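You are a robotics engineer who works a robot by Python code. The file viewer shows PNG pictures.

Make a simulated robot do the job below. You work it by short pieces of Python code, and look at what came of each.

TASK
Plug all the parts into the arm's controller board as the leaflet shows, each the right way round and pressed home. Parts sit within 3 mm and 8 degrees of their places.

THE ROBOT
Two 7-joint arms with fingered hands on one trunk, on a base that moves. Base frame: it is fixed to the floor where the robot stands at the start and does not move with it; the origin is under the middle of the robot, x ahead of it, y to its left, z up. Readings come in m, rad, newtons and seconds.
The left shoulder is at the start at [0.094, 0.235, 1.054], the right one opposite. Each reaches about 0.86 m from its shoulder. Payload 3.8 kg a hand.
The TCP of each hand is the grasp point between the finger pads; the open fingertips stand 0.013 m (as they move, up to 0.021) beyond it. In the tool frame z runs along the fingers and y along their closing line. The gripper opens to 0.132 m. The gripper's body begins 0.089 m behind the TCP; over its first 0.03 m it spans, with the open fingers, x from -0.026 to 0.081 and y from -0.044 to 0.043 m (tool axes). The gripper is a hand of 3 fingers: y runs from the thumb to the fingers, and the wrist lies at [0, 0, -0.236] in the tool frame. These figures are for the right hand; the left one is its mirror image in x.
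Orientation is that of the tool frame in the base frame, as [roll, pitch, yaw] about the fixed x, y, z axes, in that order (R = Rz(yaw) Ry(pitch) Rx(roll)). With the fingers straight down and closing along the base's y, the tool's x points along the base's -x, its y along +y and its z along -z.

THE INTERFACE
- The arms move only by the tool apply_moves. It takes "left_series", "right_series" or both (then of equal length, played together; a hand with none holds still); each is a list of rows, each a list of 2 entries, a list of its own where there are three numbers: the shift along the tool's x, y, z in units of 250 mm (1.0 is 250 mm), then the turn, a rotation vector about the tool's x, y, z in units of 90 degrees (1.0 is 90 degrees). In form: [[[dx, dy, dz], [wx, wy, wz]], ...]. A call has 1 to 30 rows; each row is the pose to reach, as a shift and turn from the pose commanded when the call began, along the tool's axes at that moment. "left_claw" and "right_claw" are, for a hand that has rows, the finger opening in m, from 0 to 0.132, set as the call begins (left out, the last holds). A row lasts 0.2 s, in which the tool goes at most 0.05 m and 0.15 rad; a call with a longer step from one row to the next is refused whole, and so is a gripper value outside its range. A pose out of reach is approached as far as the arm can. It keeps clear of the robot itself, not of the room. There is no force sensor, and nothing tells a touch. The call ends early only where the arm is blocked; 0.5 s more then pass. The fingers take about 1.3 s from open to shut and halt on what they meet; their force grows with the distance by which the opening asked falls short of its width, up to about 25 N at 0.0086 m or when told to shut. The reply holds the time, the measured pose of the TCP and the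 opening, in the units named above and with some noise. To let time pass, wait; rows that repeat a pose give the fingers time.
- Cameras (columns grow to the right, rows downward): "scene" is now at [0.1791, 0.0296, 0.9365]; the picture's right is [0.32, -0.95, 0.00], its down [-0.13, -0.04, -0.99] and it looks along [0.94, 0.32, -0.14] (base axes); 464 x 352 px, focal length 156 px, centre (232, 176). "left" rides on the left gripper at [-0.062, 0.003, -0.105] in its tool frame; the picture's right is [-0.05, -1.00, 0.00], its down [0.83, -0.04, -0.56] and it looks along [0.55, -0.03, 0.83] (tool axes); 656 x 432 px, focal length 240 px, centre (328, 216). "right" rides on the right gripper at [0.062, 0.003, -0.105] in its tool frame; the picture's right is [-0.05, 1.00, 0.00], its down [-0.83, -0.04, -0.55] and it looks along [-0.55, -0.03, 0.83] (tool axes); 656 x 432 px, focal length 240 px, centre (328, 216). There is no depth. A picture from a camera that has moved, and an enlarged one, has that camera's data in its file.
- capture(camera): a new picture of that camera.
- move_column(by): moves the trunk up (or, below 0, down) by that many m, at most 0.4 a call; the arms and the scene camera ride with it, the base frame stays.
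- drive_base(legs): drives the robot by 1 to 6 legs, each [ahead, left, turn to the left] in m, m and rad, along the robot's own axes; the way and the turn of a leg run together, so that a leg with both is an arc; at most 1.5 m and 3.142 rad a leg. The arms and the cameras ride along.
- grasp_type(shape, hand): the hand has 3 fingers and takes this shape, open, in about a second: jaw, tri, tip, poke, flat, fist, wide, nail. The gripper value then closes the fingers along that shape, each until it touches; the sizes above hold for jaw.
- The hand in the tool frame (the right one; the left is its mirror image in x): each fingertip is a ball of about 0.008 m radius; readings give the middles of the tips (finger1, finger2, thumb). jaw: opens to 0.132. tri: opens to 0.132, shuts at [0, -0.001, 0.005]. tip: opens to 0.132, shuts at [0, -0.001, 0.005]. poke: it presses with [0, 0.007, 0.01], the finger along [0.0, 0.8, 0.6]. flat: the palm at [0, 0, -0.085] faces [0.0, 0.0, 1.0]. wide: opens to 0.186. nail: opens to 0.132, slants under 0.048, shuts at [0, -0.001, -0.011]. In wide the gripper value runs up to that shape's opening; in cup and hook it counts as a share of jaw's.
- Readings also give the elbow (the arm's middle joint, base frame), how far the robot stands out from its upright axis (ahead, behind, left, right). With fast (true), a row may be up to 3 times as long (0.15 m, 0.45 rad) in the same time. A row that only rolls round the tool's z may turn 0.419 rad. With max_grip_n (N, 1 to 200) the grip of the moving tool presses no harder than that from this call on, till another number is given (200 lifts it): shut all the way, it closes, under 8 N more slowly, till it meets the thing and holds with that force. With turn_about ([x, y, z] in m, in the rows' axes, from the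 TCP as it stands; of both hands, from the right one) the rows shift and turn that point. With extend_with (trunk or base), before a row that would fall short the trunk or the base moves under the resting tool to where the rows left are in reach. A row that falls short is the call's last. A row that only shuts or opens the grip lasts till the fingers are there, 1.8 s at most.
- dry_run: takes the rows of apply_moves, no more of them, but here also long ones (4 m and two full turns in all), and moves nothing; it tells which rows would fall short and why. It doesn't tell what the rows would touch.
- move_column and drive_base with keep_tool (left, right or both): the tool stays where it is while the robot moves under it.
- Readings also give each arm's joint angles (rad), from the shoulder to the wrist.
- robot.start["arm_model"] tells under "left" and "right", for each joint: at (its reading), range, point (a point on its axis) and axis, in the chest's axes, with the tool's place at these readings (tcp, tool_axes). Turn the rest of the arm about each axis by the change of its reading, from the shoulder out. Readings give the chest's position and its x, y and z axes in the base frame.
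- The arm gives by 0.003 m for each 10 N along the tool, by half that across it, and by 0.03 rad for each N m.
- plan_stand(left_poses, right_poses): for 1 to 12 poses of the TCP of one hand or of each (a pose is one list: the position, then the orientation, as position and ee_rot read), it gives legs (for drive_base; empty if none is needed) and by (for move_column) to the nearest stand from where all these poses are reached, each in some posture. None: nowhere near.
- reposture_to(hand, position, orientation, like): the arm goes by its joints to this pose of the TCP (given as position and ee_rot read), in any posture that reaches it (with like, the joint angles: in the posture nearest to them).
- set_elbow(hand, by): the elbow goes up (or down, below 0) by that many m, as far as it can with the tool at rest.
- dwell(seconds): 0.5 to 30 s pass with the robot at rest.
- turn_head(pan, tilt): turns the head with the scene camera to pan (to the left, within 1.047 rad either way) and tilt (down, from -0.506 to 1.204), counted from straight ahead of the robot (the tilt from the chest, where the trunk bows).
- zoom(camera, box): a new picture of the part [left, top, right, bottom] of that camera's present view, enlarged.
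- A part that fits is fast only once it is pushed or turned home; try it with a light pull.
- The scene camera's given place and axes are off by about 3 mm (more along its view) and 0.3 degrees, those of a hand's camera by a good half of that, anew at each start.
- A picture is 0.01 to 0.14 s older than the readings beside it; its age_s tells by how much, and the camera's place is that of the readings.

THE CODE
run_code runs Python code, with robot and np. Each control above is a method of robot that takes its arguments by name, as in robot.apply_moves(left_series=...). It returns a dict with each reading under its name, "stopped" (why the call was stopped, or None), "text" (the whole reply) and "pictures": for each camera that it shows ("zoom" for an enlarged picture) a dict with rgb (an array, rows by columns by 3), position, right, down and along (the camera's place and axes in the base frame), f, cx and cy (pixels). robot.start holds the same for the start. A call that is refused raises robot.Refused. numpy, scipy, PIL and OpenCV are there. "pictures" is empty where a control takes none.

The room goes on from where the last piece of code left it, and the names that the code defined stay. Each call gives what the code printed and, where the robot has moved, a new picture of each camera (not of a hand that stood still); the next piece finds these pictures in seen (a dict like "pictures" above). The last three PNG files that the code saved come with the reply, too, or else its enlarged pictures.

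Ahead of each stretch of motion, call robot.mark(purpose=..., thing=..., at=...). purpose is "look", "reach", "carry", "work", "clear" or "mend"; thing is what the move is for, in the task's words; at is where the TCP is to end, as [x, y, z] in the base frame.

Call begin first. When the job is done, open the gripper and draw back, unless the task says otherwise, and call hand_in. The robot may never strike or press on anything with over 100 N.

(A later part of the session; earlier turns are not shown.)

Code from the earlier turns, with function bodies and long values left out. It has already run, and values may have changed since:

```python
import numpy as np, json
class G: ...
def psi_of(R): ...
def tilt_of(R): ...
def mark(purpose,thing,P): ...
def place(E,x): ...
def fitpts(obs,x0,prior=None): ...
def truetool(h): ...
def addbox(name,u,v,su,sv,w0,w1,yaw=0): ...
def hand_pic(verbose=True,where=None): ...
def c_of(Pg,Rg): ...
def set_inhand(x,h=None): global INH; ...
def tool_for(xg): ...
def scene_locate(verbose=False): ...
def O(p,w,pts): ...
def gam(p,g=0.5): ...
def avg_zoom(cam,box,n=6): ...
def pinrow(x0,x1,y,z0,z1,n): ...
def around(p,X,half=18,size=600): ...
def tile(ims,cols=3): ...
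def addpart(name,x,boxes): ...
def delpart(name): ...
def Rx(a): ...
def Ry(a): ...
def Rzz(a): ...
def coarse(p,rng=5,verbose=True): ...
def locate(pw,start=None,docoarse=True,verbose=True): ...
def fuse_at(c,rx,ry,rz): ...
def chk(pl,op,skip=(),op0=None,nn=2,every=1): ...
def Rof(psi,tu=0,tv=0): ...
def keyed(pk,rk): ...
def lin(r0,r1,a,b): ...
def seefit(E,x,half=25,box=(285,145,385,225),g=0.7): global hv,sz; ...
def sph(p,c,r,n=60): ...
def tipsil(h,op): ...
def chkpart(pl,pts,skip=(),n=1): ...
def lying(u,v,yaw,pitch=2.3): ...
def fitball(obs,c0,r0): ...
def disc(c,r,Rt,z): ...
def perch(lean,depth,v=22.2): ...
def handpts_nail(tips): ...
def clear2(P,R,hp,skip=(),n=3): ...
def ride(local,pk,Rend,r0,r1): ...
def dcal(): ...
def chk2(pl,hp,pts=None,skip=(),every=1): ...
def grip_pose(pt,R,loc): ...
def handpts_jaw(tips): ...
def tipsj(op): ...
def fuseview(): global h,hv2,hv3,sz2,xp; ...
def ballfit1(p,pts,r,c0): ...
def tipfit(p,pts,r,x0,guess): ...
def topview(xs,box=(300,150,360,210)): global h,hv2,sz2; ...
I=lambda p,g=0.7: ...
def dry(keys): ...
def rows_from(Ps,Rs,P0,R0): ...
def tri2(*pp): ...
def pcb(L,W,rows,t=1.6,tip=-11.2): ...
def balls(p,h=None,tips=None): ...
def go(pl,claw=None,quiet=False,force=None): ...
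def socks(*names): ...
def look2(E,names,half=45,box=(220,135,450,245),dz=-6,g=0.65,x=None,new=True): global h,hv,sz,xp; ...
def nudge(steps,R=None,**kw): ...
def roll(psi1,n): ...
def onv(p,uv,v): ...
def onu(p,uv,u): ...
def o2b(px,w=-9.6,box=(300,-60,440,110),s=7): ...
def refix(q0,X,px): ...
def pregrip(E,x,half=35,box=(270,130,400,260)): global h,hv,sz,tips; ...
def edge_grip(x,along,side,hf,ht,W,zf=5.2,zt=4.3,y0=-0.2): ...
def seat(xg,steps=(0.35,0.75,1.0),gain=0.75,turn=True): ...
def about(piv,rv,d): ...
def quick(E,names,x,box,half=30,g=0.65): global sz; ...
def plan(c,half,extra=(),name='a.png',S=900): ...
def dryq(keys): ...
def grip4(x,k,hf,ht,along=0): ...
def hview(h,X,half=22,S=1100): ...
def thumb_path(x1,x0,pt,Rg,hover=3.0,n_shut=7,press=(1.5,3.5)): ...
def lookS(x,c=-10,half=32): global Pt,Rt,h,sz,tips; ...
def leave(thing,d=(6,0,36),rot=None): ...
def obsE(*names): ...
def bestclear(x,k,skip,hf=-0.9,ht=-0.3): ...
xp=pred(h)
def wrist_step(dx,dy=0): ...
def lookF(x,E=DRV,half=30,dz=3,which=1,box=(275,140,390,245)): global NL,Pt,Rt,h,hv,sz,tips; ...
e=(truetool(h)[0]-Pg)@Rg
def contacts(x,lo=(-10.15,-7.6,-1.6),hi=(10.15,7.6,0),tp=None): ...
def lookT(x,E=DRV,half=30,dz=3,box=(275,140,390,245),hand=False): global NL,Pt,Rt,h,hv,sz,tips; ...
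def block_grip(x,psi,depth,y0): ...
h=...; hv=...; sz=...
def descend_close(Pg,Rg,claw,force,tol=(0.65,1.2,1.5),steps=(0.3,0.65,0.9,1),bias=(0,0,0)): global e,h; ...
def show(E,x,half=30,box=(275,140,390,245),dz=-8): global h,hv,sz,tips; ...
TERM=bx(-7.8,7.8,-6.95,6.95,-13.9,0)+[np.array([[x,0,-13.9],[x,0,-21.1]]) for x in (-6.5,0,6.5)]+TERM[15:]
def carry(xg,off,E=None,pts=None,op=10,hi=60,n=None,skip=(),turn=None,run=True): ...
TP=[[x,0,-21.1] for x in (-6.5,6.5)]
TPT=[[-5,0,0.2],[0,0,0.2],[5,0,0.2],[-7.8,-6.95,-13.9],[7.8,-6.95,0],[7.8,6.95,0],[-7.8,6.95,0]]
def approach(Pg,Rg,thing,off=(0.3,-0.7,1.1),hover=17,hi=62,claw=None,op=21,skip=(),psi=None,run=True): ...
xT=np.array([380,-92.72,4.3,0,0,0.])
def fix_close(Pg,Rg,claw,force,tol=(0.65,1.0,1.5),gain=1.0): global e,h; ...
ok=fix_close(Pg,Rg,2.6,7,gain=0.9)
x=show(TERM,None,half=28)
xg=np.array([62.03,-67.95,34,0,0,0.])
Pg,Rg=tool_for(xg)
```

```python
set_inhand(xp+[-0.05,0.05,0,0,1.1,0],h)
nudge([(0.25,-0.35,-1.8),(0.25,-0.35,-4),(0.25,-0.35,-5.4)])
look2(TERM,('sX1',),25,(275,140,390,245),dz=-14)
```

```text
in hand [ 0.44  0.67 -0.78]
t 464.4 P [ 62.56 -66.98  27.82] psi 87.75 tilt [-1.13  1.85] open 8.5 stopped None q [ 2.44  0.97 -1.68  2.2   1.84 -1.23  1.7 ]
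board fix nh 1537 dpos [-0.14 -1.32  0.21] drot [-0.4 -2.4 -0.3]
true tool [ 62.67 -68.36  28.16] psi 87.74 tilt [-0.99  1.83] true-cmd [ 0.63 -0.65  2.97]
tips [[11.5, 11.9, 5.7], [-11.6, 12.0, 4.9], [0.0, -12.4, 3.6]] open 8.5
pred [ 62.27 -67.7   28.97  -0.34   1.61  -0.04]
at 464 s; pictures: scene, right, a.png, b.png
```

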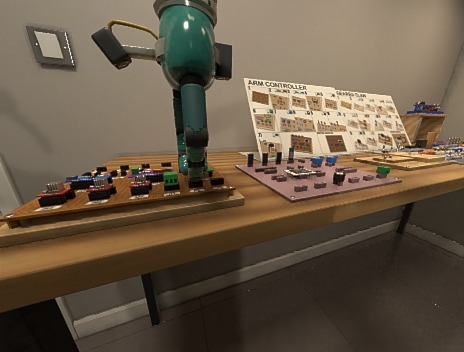

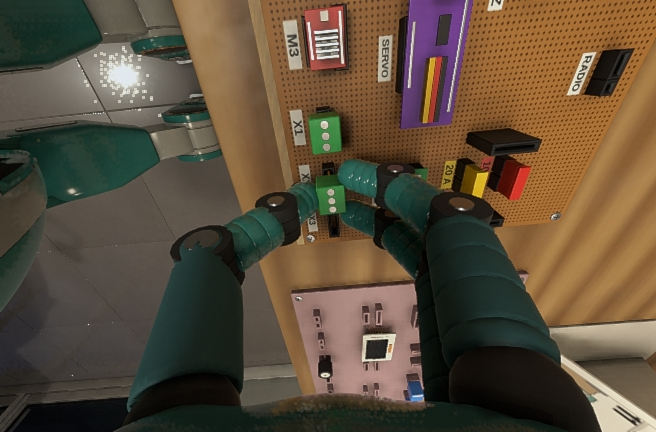

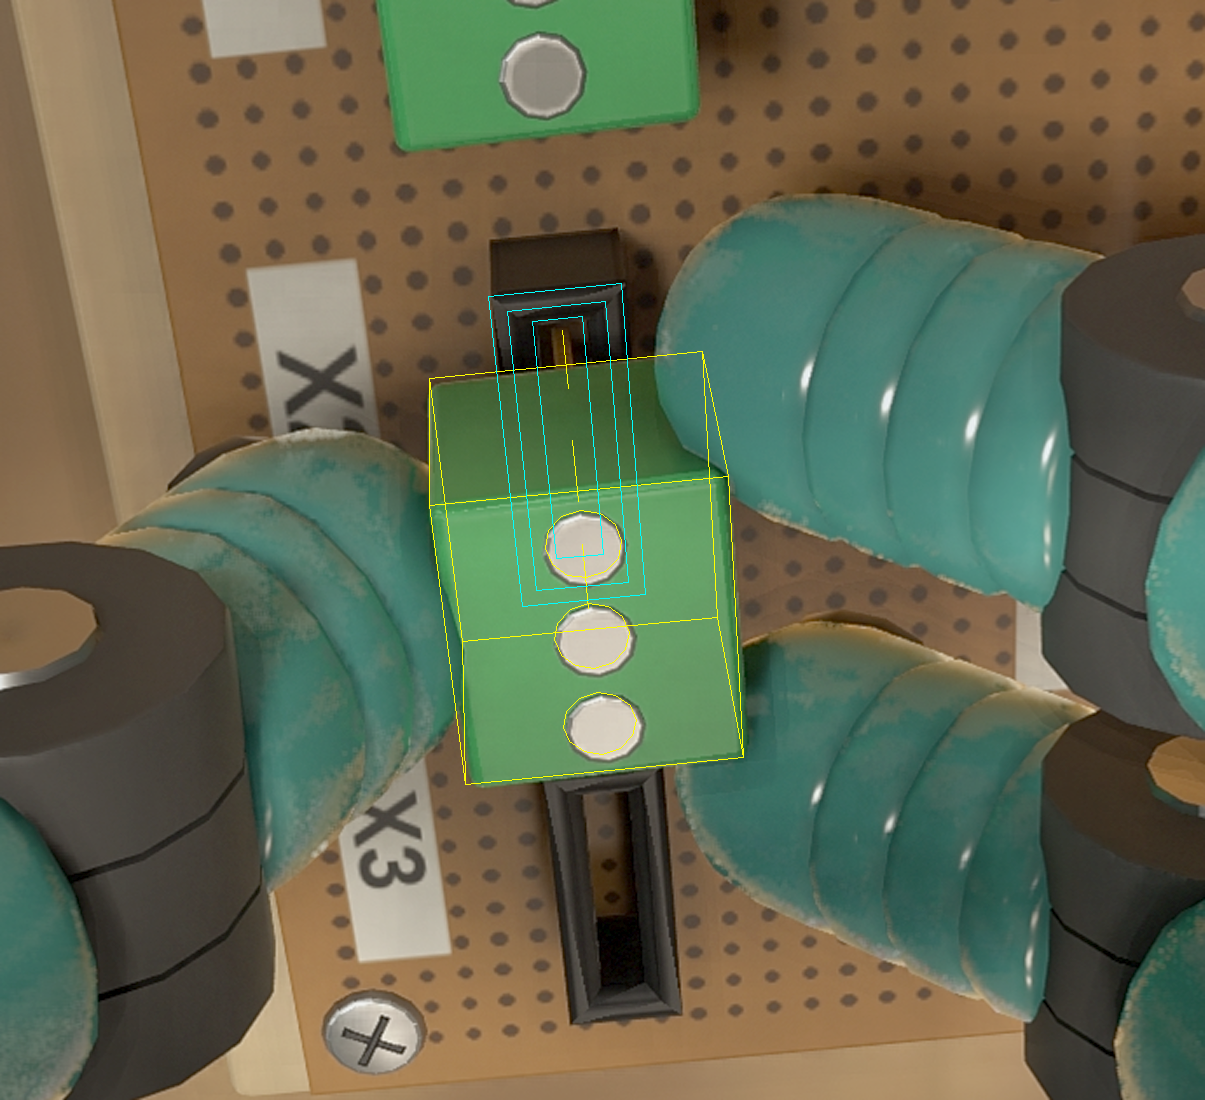

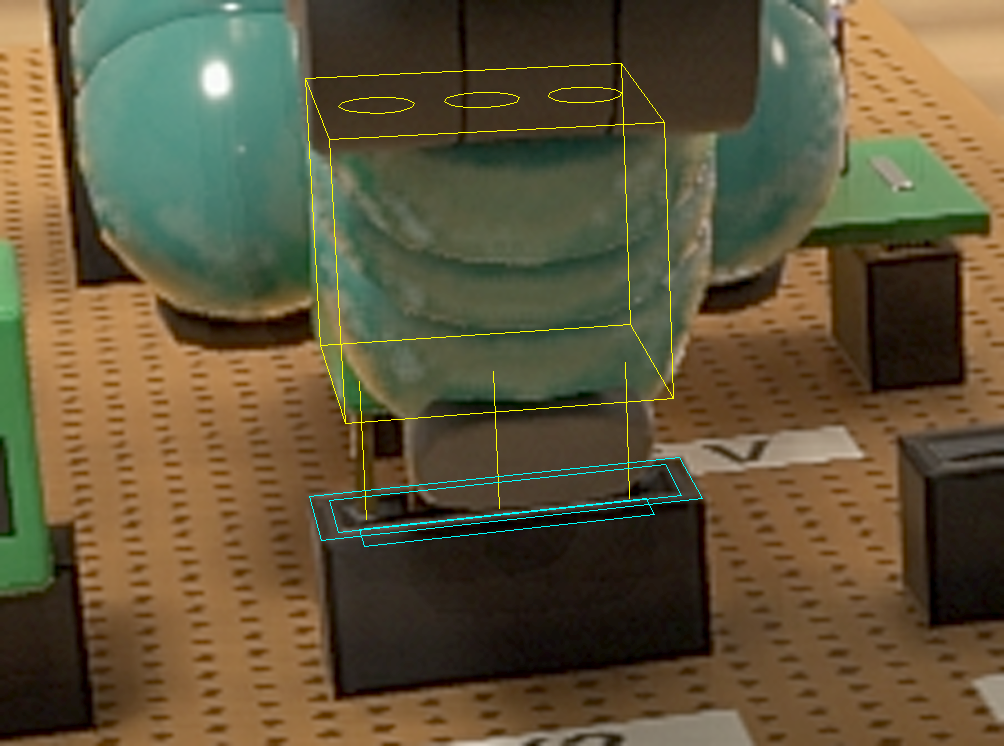

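```python
mark('work','green terminal',G.cmd[0]+[0,0,-7])
nudge([(0.2,-0.2,-0.2),(0.4,-0.6,-0.7),(0.5,-1.0,-1.5),(0.6,-1.4,-3),(0.7,-1.7,-4.7),(0.8,-1.9,-6.5)],claw=0,force=18)
look2(TERM,('sX1',),25,(275,140,390,245),dz=-12,x=[62.03,-67.95,26.3,0,0,0])
```

```text
t 466.0 P [ 61.75 -68.74  24.82] psi 87.64 tilt [-0.82  2.3 ] open 8.9 stopped None q [ 2.44  0.97 -1.68  2.2   1.82 -1.23  1.71]
board fix nh 1498 dpos [ 0.79 -0.34  0.4 ] drot [-0.9 -0.8  1.9]
true tool [ 62.63 -69.07  25.26] psi 87.75 tilt [-0.78  2.25] true-cmd [-0.21  0.53  6.57]
tips [[11.5, 11.9, 5.7], [-11.5, 11.1, 4.9], [0.3, -11.5, 3.0]] open 8.9
pred [ 62.03 -67.95  26.3    0.     0.     0.  ]
at 466 s; pictures: scene, a.png, b.png
```

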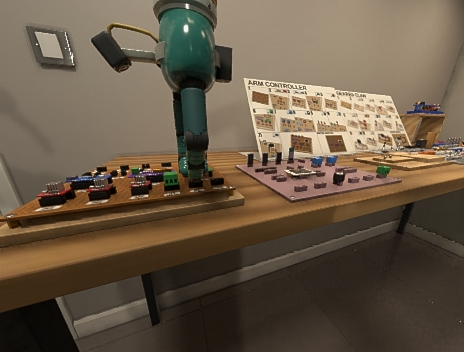

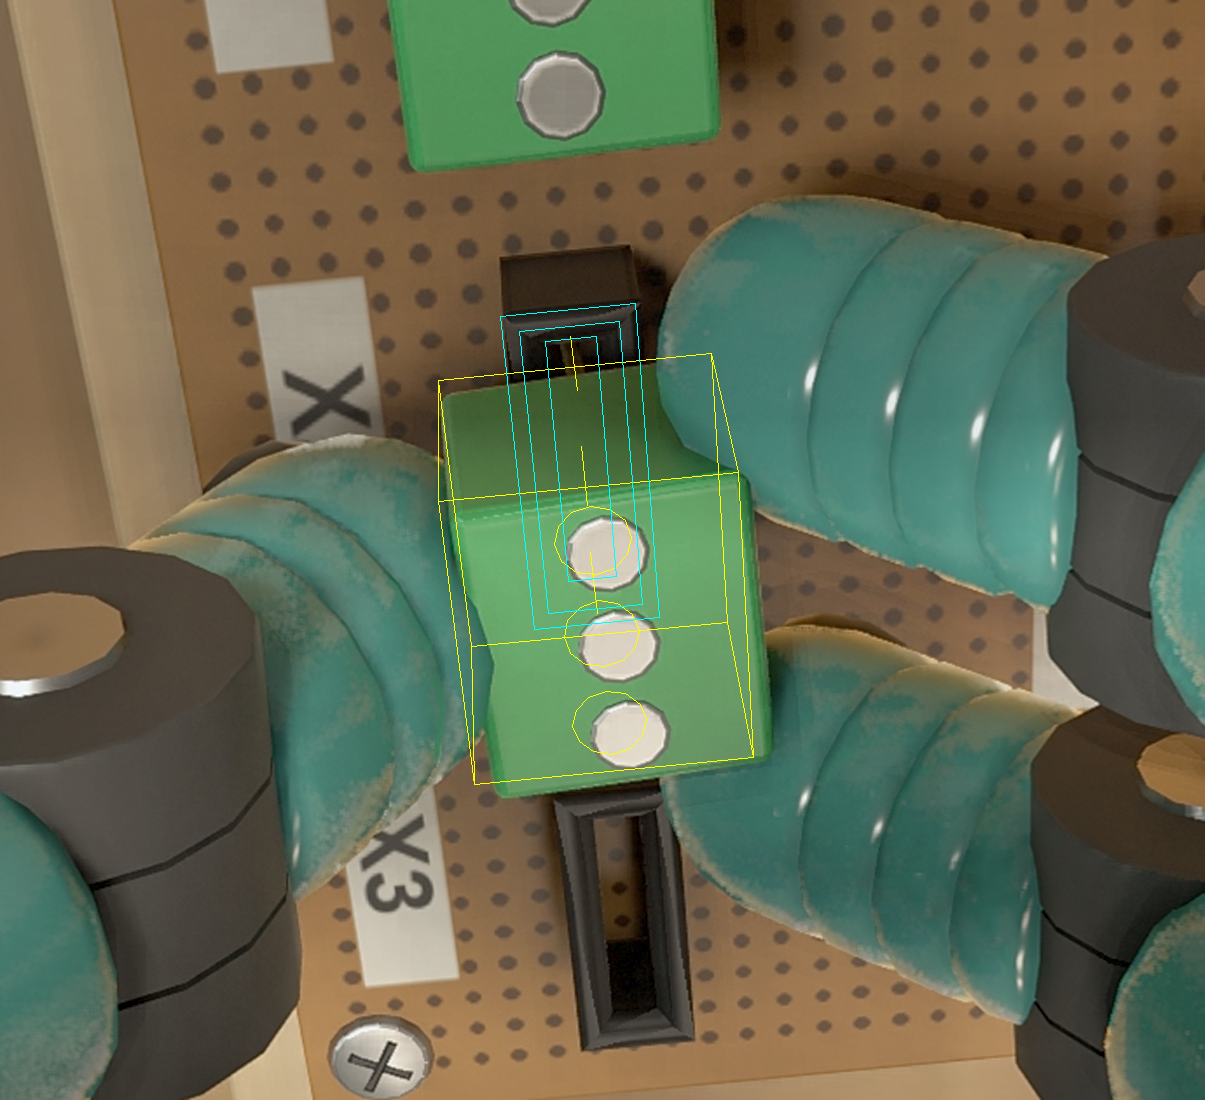

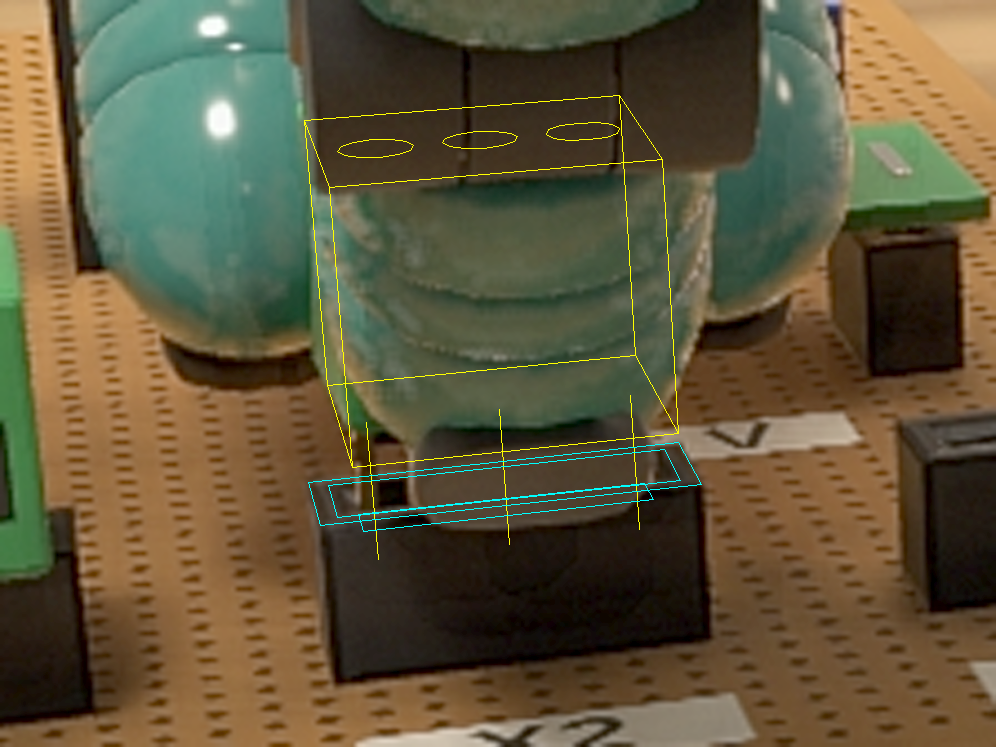

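```python
nudge([(0.1,-0.3,-0.3),(0.1,-0.5,-1.4),(0.2,-0.6,-3.3),(0.3,-0.6,-5.3),(0.3,-0.6,-7),(0.3,-0.5,-8.3)],claw=0,force=200)
look2(TERM,('sX1',),25,(275,140,390,245),dz=-10,x=[62.03,-67.95,22.4,0,0,0])
```

```text
t 467.5 P [ 61.75 -68.74  20.12] psi 87.52 tilt [-0.75  2.47] open 9.7 stopped None q [ 2.43  0.96 -1.69  2.21  1.8  -1.22  1.73]
board fix nh 1440 dpos [ 0.84 -1.22 -0.77] drot [-1.9  1.8  1.7]
true tool [ 62.4  -70.06  19.24] psi 87.62 tilt [-0.86  2.36] true-cmd [-0.74  0.04  8.85]
tips [[11.6, 13.6, 5.8], [-12.0, 9.6, 4.3], [-0.4, -9.7, 2.2]] open 9.7
pred [ 62.03 -67.95  22.4    0.     0.     0.  ]
at 468 s; pictures: scene, right, a.png, b.png
```

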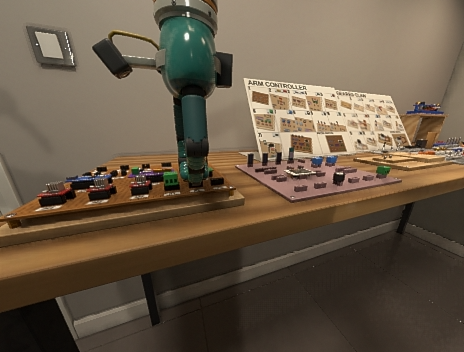

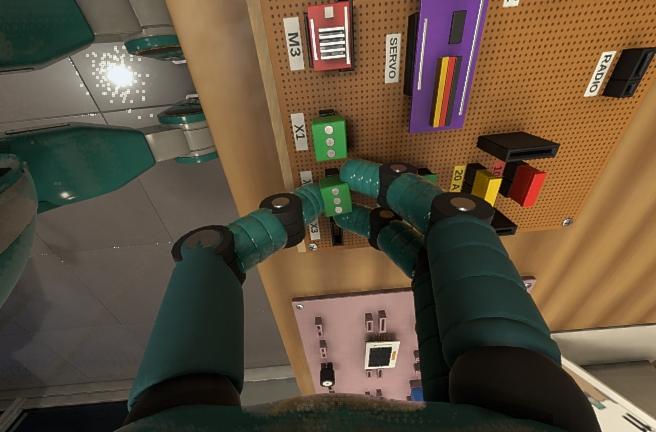

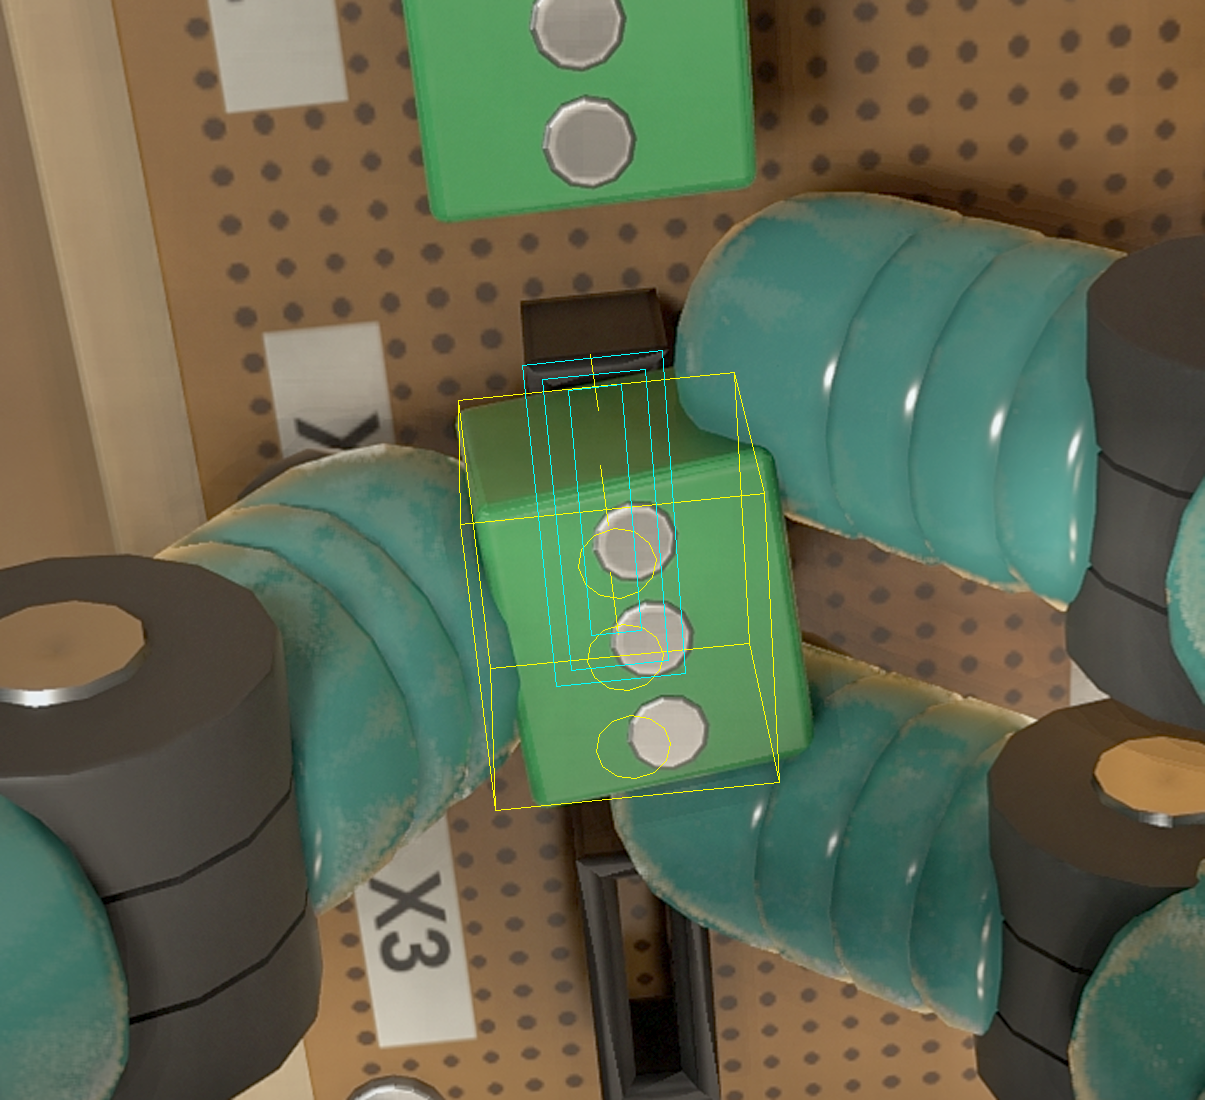

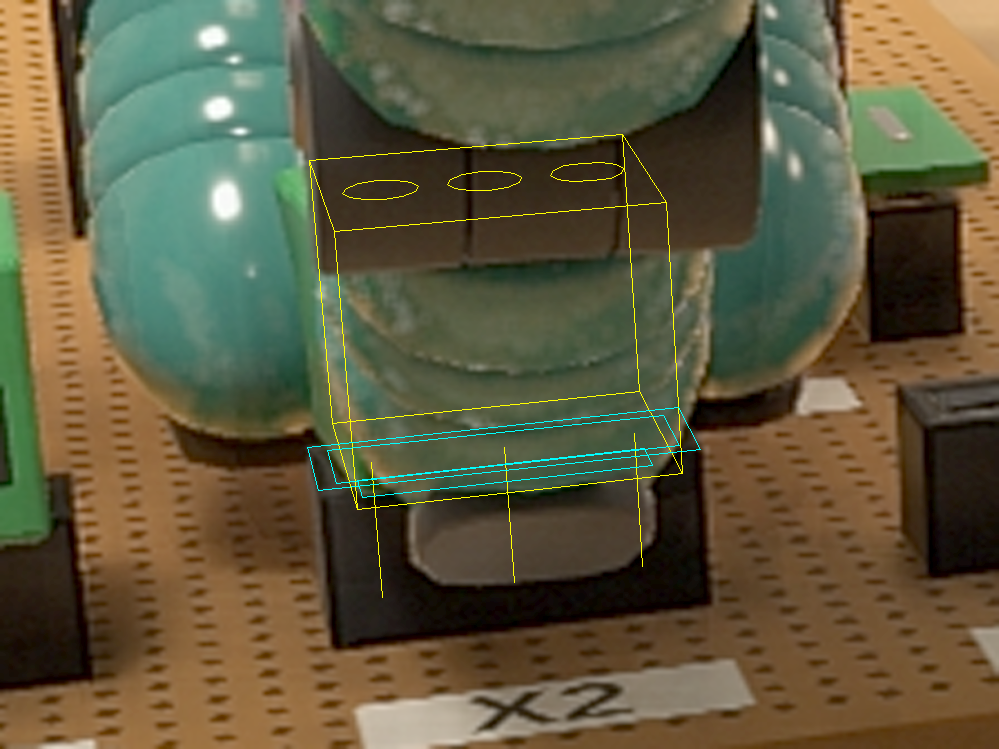

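```python
obs=[(hv,TPT,[(634,541),(652,638),(668,732),(454,412),(536,808),(815,745),(770,447)]),(sz,[[-7.8,6.95,0]],[(274,174)])]
x,res=fitpts(obs,xp,prior=[3,3,3,10,10,10]);print(x.round(2),np.round(res,2))
print(np.array(place(np.array([TP]),x)).round(2))
look2(TERM,('sX1',),25,(275,140,390,245),dz=-12,x=x,new=False)
```

```text
[ 60.77 -66.74  22.67  -3.94  -3.54   5.44] [-0.08 -0.03 -0.07 -0.04  0.01 -0.1  -0.07 -0.07  0.02  0.03  0.15  0.16  0.05  0.15 -0.06  0.07 -0.06  0.06  0.01 -0.06 -0.05  0.08]
[[[ 55.74 -68.67   1.26]
  [ 68.66 -67.44   2.06]]]
pred [ 60.77 -66.74  22.67  -3.94  -3.54   5.44]
at 468 s; pictures: a.png, b.png
```

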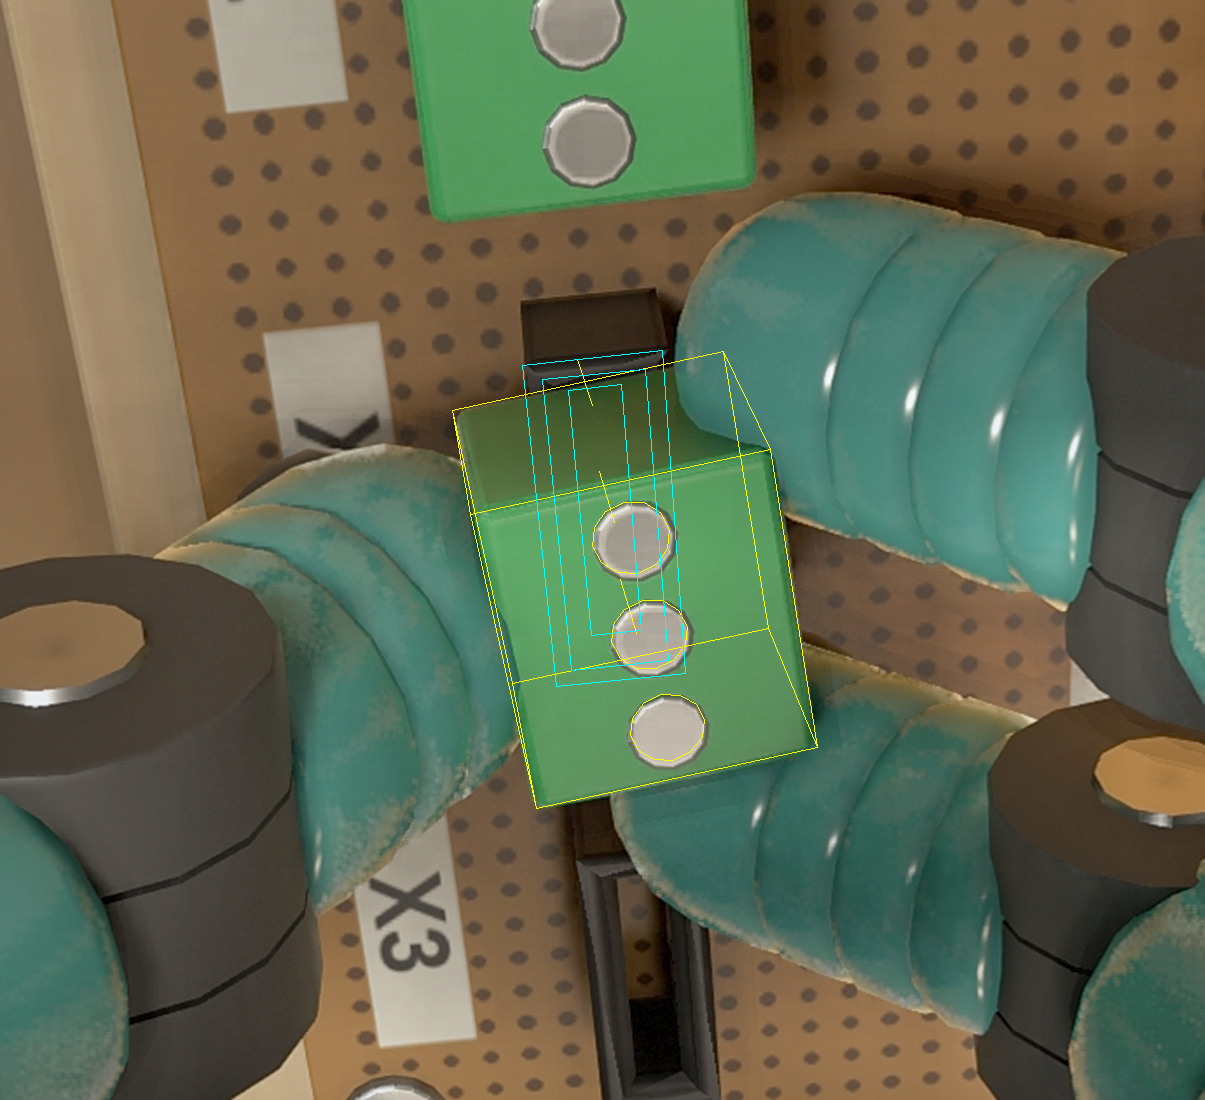

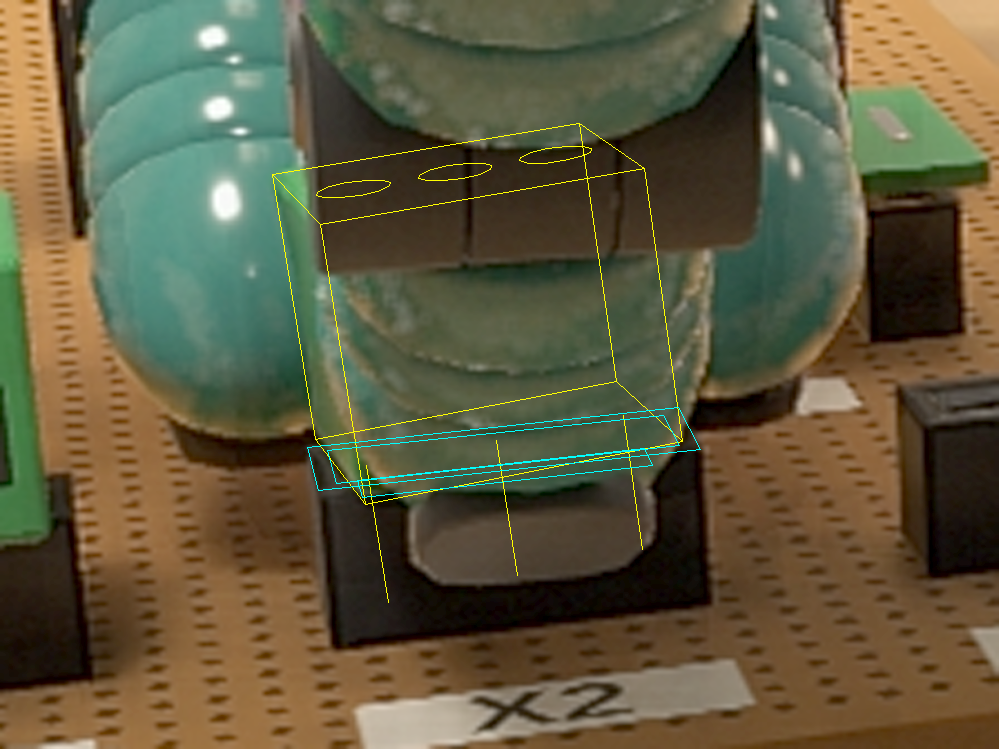

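```python
nudge([(-0.2,0.3,2.5),(-0.6,0.7,5.5),(-0.9,0.9,7.5),(-1.0,1.0,8.7)],claw=0,force=12)
look2(TERM,('sX1',),25,(275,140,390,245),dz=-10,x=[62.03,-67.95,22.4,0,0,0])
```

```text
t 468.6 P [ 62.36 -68.74  21.02] psi 87.65 tilt [-0.66  2.01] open 8.4 stopped None q [ 2.45  0.96 -1.7   2.2   1.83 -1.21  1.72]
board fix nh 1452 dpos [ 0.4  -1.15 -0.21] drot [-1.2 -0.2  0.7]
true tool [ 62.78 -69.98  20.82] psi 87.69 tilt [-0.65  1.94] true-cmd [ 0.64 -0.87  1.73]
tips [[11.6, 13.6, 5.8], [-12.0, 9.6, 4.3], [-1.0, -10.7, 3.6]] open 8.4
pred [ 62.03 -67.95  22.4    0.     0.     0.  ]
at 469 s; pictures: scene, a.png, b.png
```

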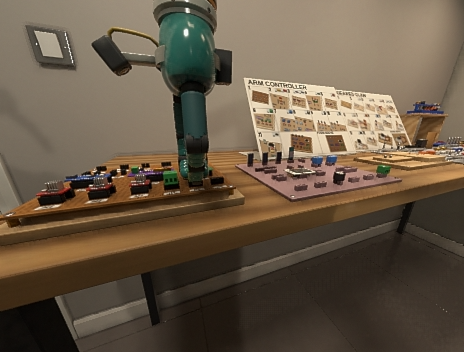

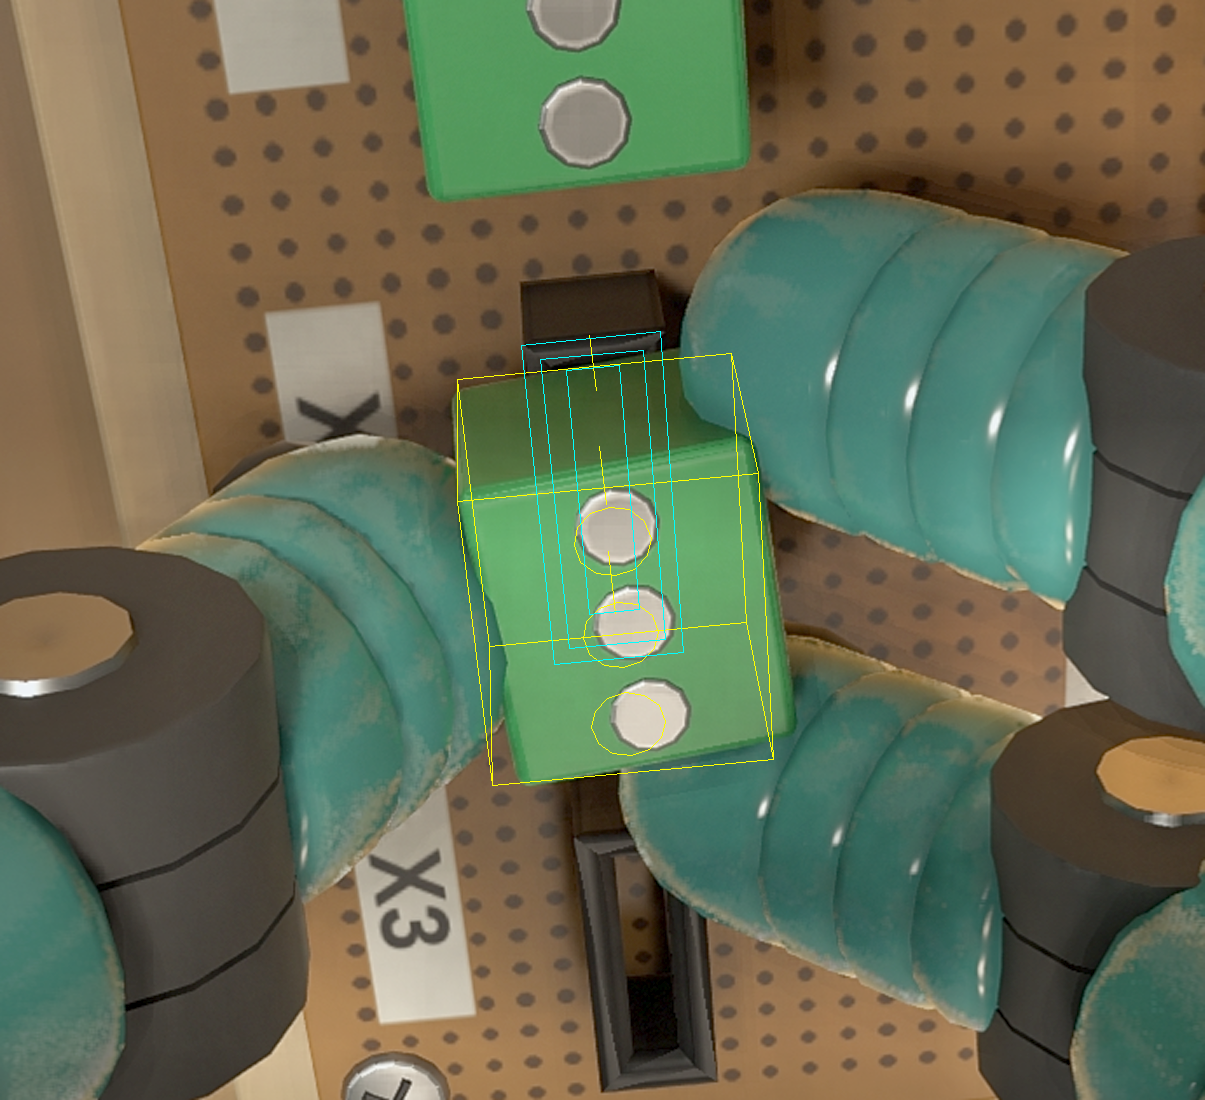

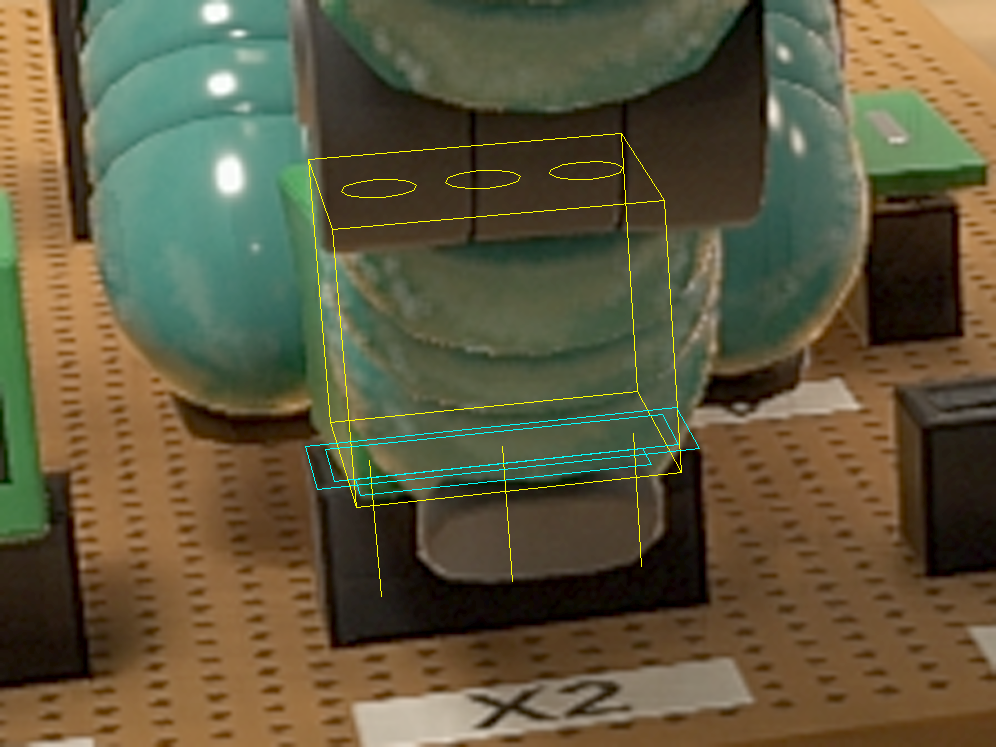

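```python
Pt,Rt=truetool(h)
for op in (15,18,21): print(op,clear2(Pt,Rt,handpts_jaw(tipsj(op)),skip=('sX1',),n=3),clear2(Pt+[0,0,5],Rt,handpts_jaw(tipsj(op)),skip=('sX1',),n=1))
P0,R0=G.cmd;mark('clear','green terminal',P0+[8,0,34])
a=(psi_of(R0),*tilt_of(R0))
go(keyed([(1,P0+[0,0,-0.5]),(2,P0+[0,0,0.5]),(3,P0+[0,0,8]),(4,P0+[1.5,0,21]),(5,P0+[8,0,34])],[(3,*a),(5,90,0,0)]),claw=18,force=200)
look2(TERM,('sX1',),25,(275,100,390,205),dz=-10,x=[62.03,-67.95,22.4,0,0,0])
```

```text
15 [(4.1, 'buck.1', 'f2d'), (5.6, 'board', 'thn'), (5.9, 'X1', 'f1')] [(5.9, 'X1', 'f1')]
18 [(4.0, 'buck.1', 'f2d'), (5.6, 'board', 'thn'), (5.8, 'buck.2', 'f2d')] [(6.8, 'X1', 'f1')]
21 [(3.7, 'buck.1', 'f2d'), (5.3, 'buck.2', 'f2d'), (6.0, 'board', 'thn')] [(7.8, 'X1', 'f1')]
rows 5 max step 14.5 mm 0.027 rad
t 470.7 P [ 71.31 -67.69  54.42] psi 90.14 tilt [-0.4  -0.03] open 16.5 stopped None q [ 2.48  1.01 -1.65  2.17  1.95 -1.29  1.59]
board fix nh 1709 dpos [-0.63 -1.52  0.79] drot [-1.4  0.5  0.5]
true tool [ 70.63 -69.33  55.18] psi 90.17 tilt [-0.43 -0.11] true-cmd [ 0.49 -0.22  2.09]
tips [[11.1, 17.2, 5.1], [-11.5, 18.0, 5.0], [-0.4, -17.8, 4.1]] open 16.5
pred [ 62.03 -67.95  22.4    0.     0.     0.  ]
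at 471 s; pictures: scene, right, a.png, b.png
```

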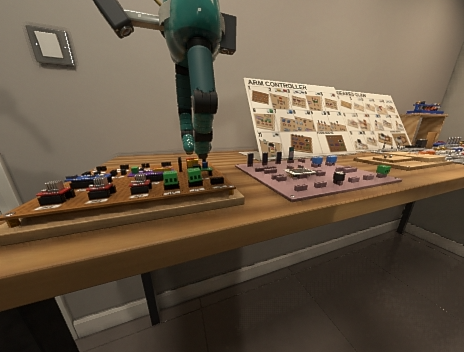

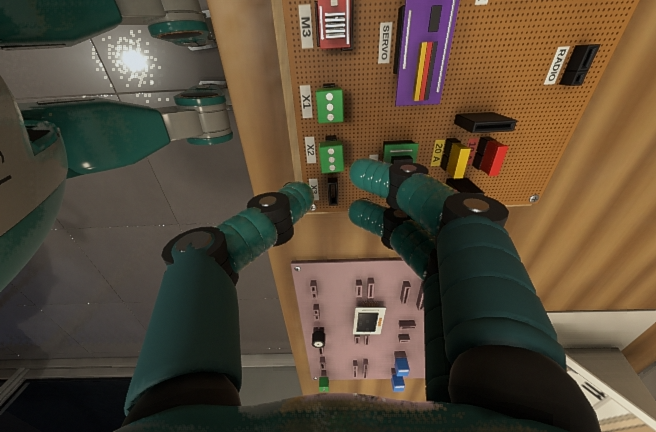

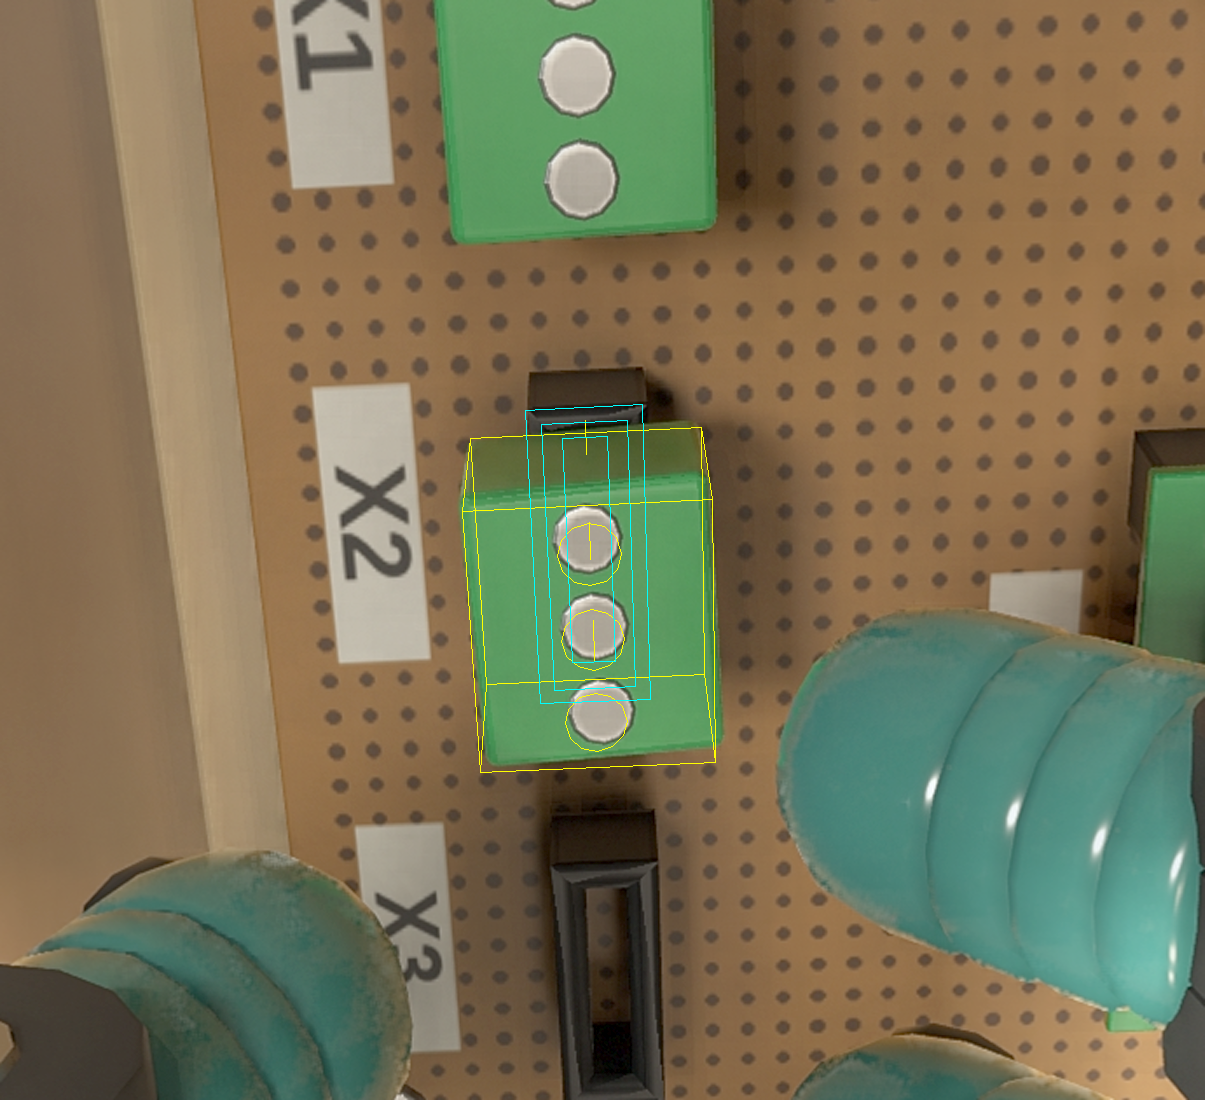

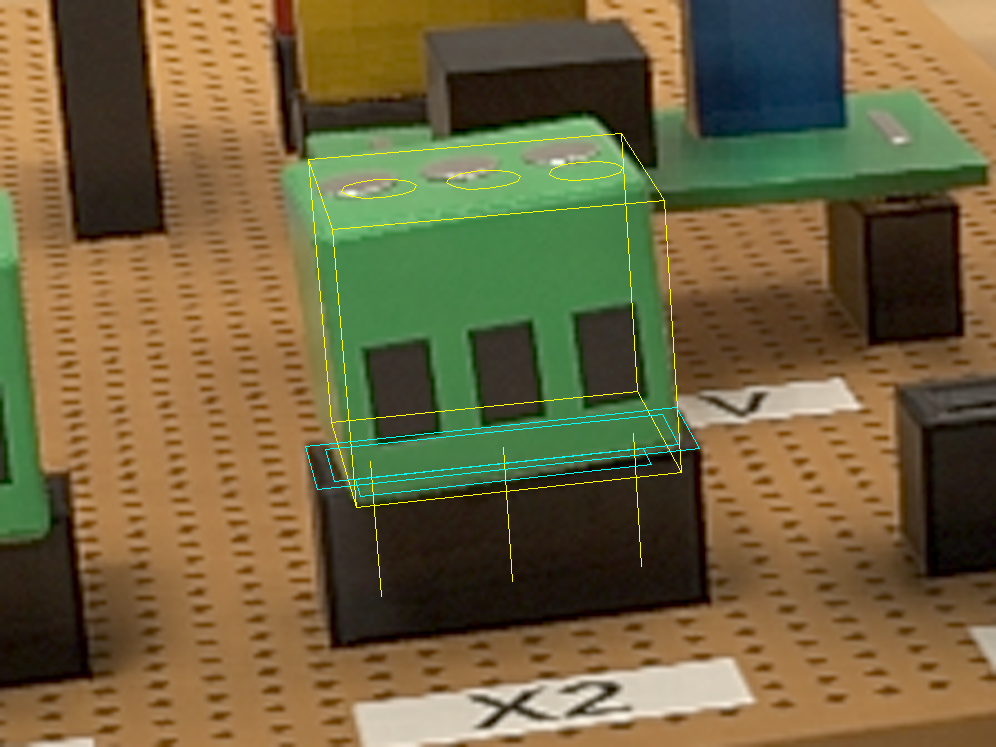

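```python
x2=np.array([60.9,-67.9,22.95,0,-3.7,2.3])
Pg=np.array([62,-65.7,40.5]);Pc,Rc=c_of(Pg,Rof(90,0,0));Pc[1]+=0.4;Pc[2]-=0.4;d=Pc-G.cmd[0]
mark('work','green terminal',Pg-[0,0,7])
nudge([d*f for f in (0.15,0.4,0.65,0.85,0.95,1,1)],R=Rc,claw=0,force=200)
lookT(x2,TERM)
```

```text
t 472.2 P [ 60.1  -63.35  39.62] psi 89.62 tilt [ 0.06 -0.26] open 0.1 stopped None q [ 2.46  0.96 -1.66  2.14  1.92 -1.27  1.61]
board fix nh 1628 dpos [ 2.02 -1.74  0.46] drot [-1.8 -0.9 -0. ]
true tool [ 62.21 -65.28  40.13] psi 89.62 tilt [ 0.11 -0.36] true-cmd [ 0.7  -0.2   2.12]
[[11.4, 1.4, 3.7], [-12.2, 1.6, 3.6], [0.5, -0.6, 1.1]] thumb nail [ 62.21 -68.75  29.35]
at 472 s; pictures: scene, right, a.png
```

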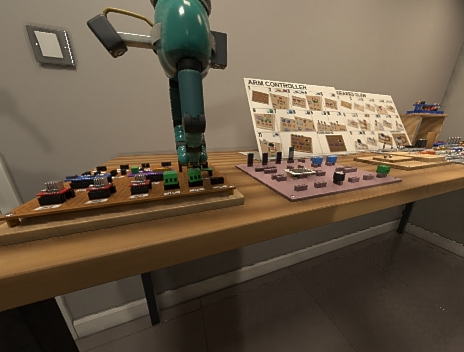

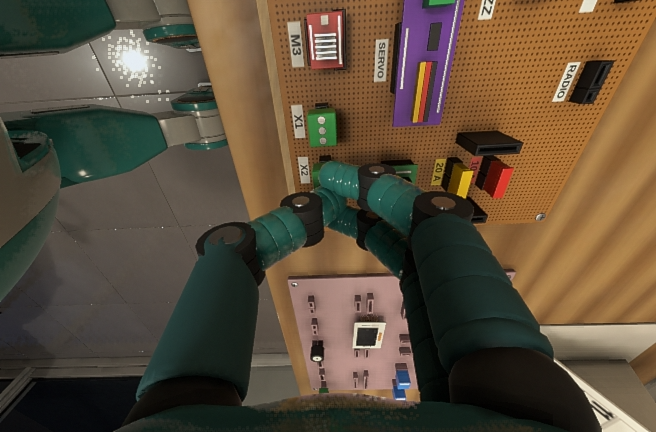

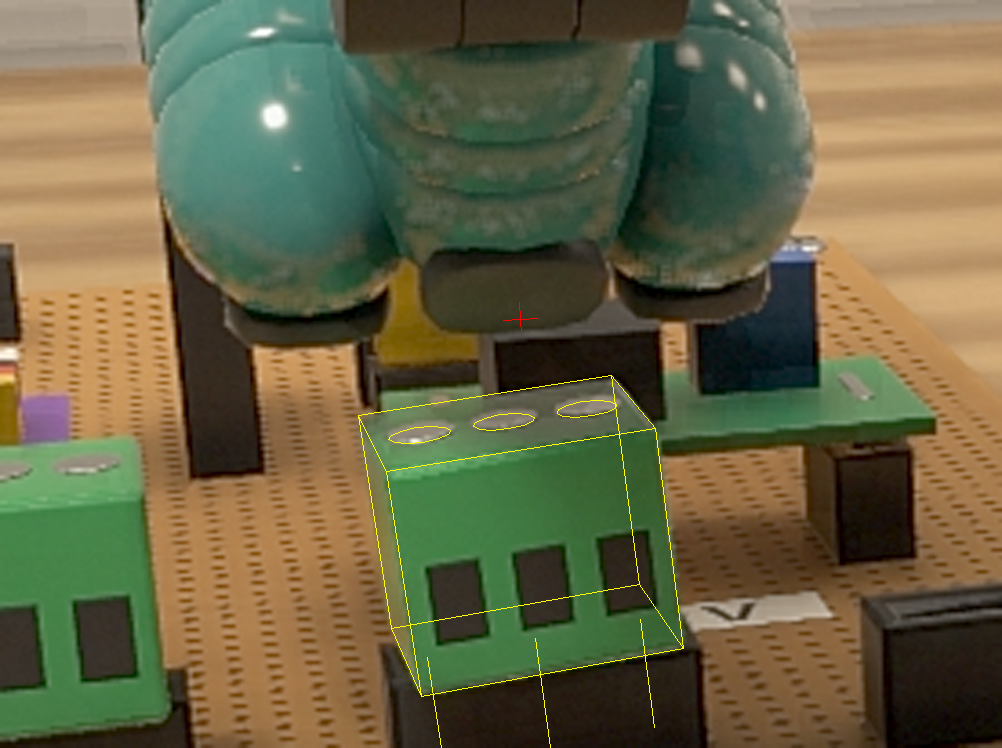

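```python
nudge([(0,0,-3),(0.1,0,-5.5),(0.4,-0.4,-8),(0.9,-1.0,-10.5),(1.4,-1.5,-13),(1.8,-1.8,-14.8),(1.8,-1.8,-14.8)])
lookT([62.03,-67.95,22.4,0,0,0],TERM,dz=-3)
```

```text
t 473.8 P [ 62.32 -63.27  33.02] psi 89.68 tilt [-0.17  0.49] open 0.1 stopped None q [ 2.44  0.97 -1.67  2.16  1.88 -1.26  1.63]
board fix nh 1566 dpos [ 0.77 -2.02  0.55] drot [-1.   0.6  0.4]
true tool [ 63.02 -65.38  33.53] psi 89.70 tilt [-0.2   0.43] true-cmd [-0.28  1.5  10.32]
[[11.4, 1.4, 3.7], [-12.2, 1.5, 2.6], [0.5, -0.6, 1.1]] thumb nail [ 62.97 -68.69  22.7 ]
at 474 s; pictures: scene, right, a.png
```

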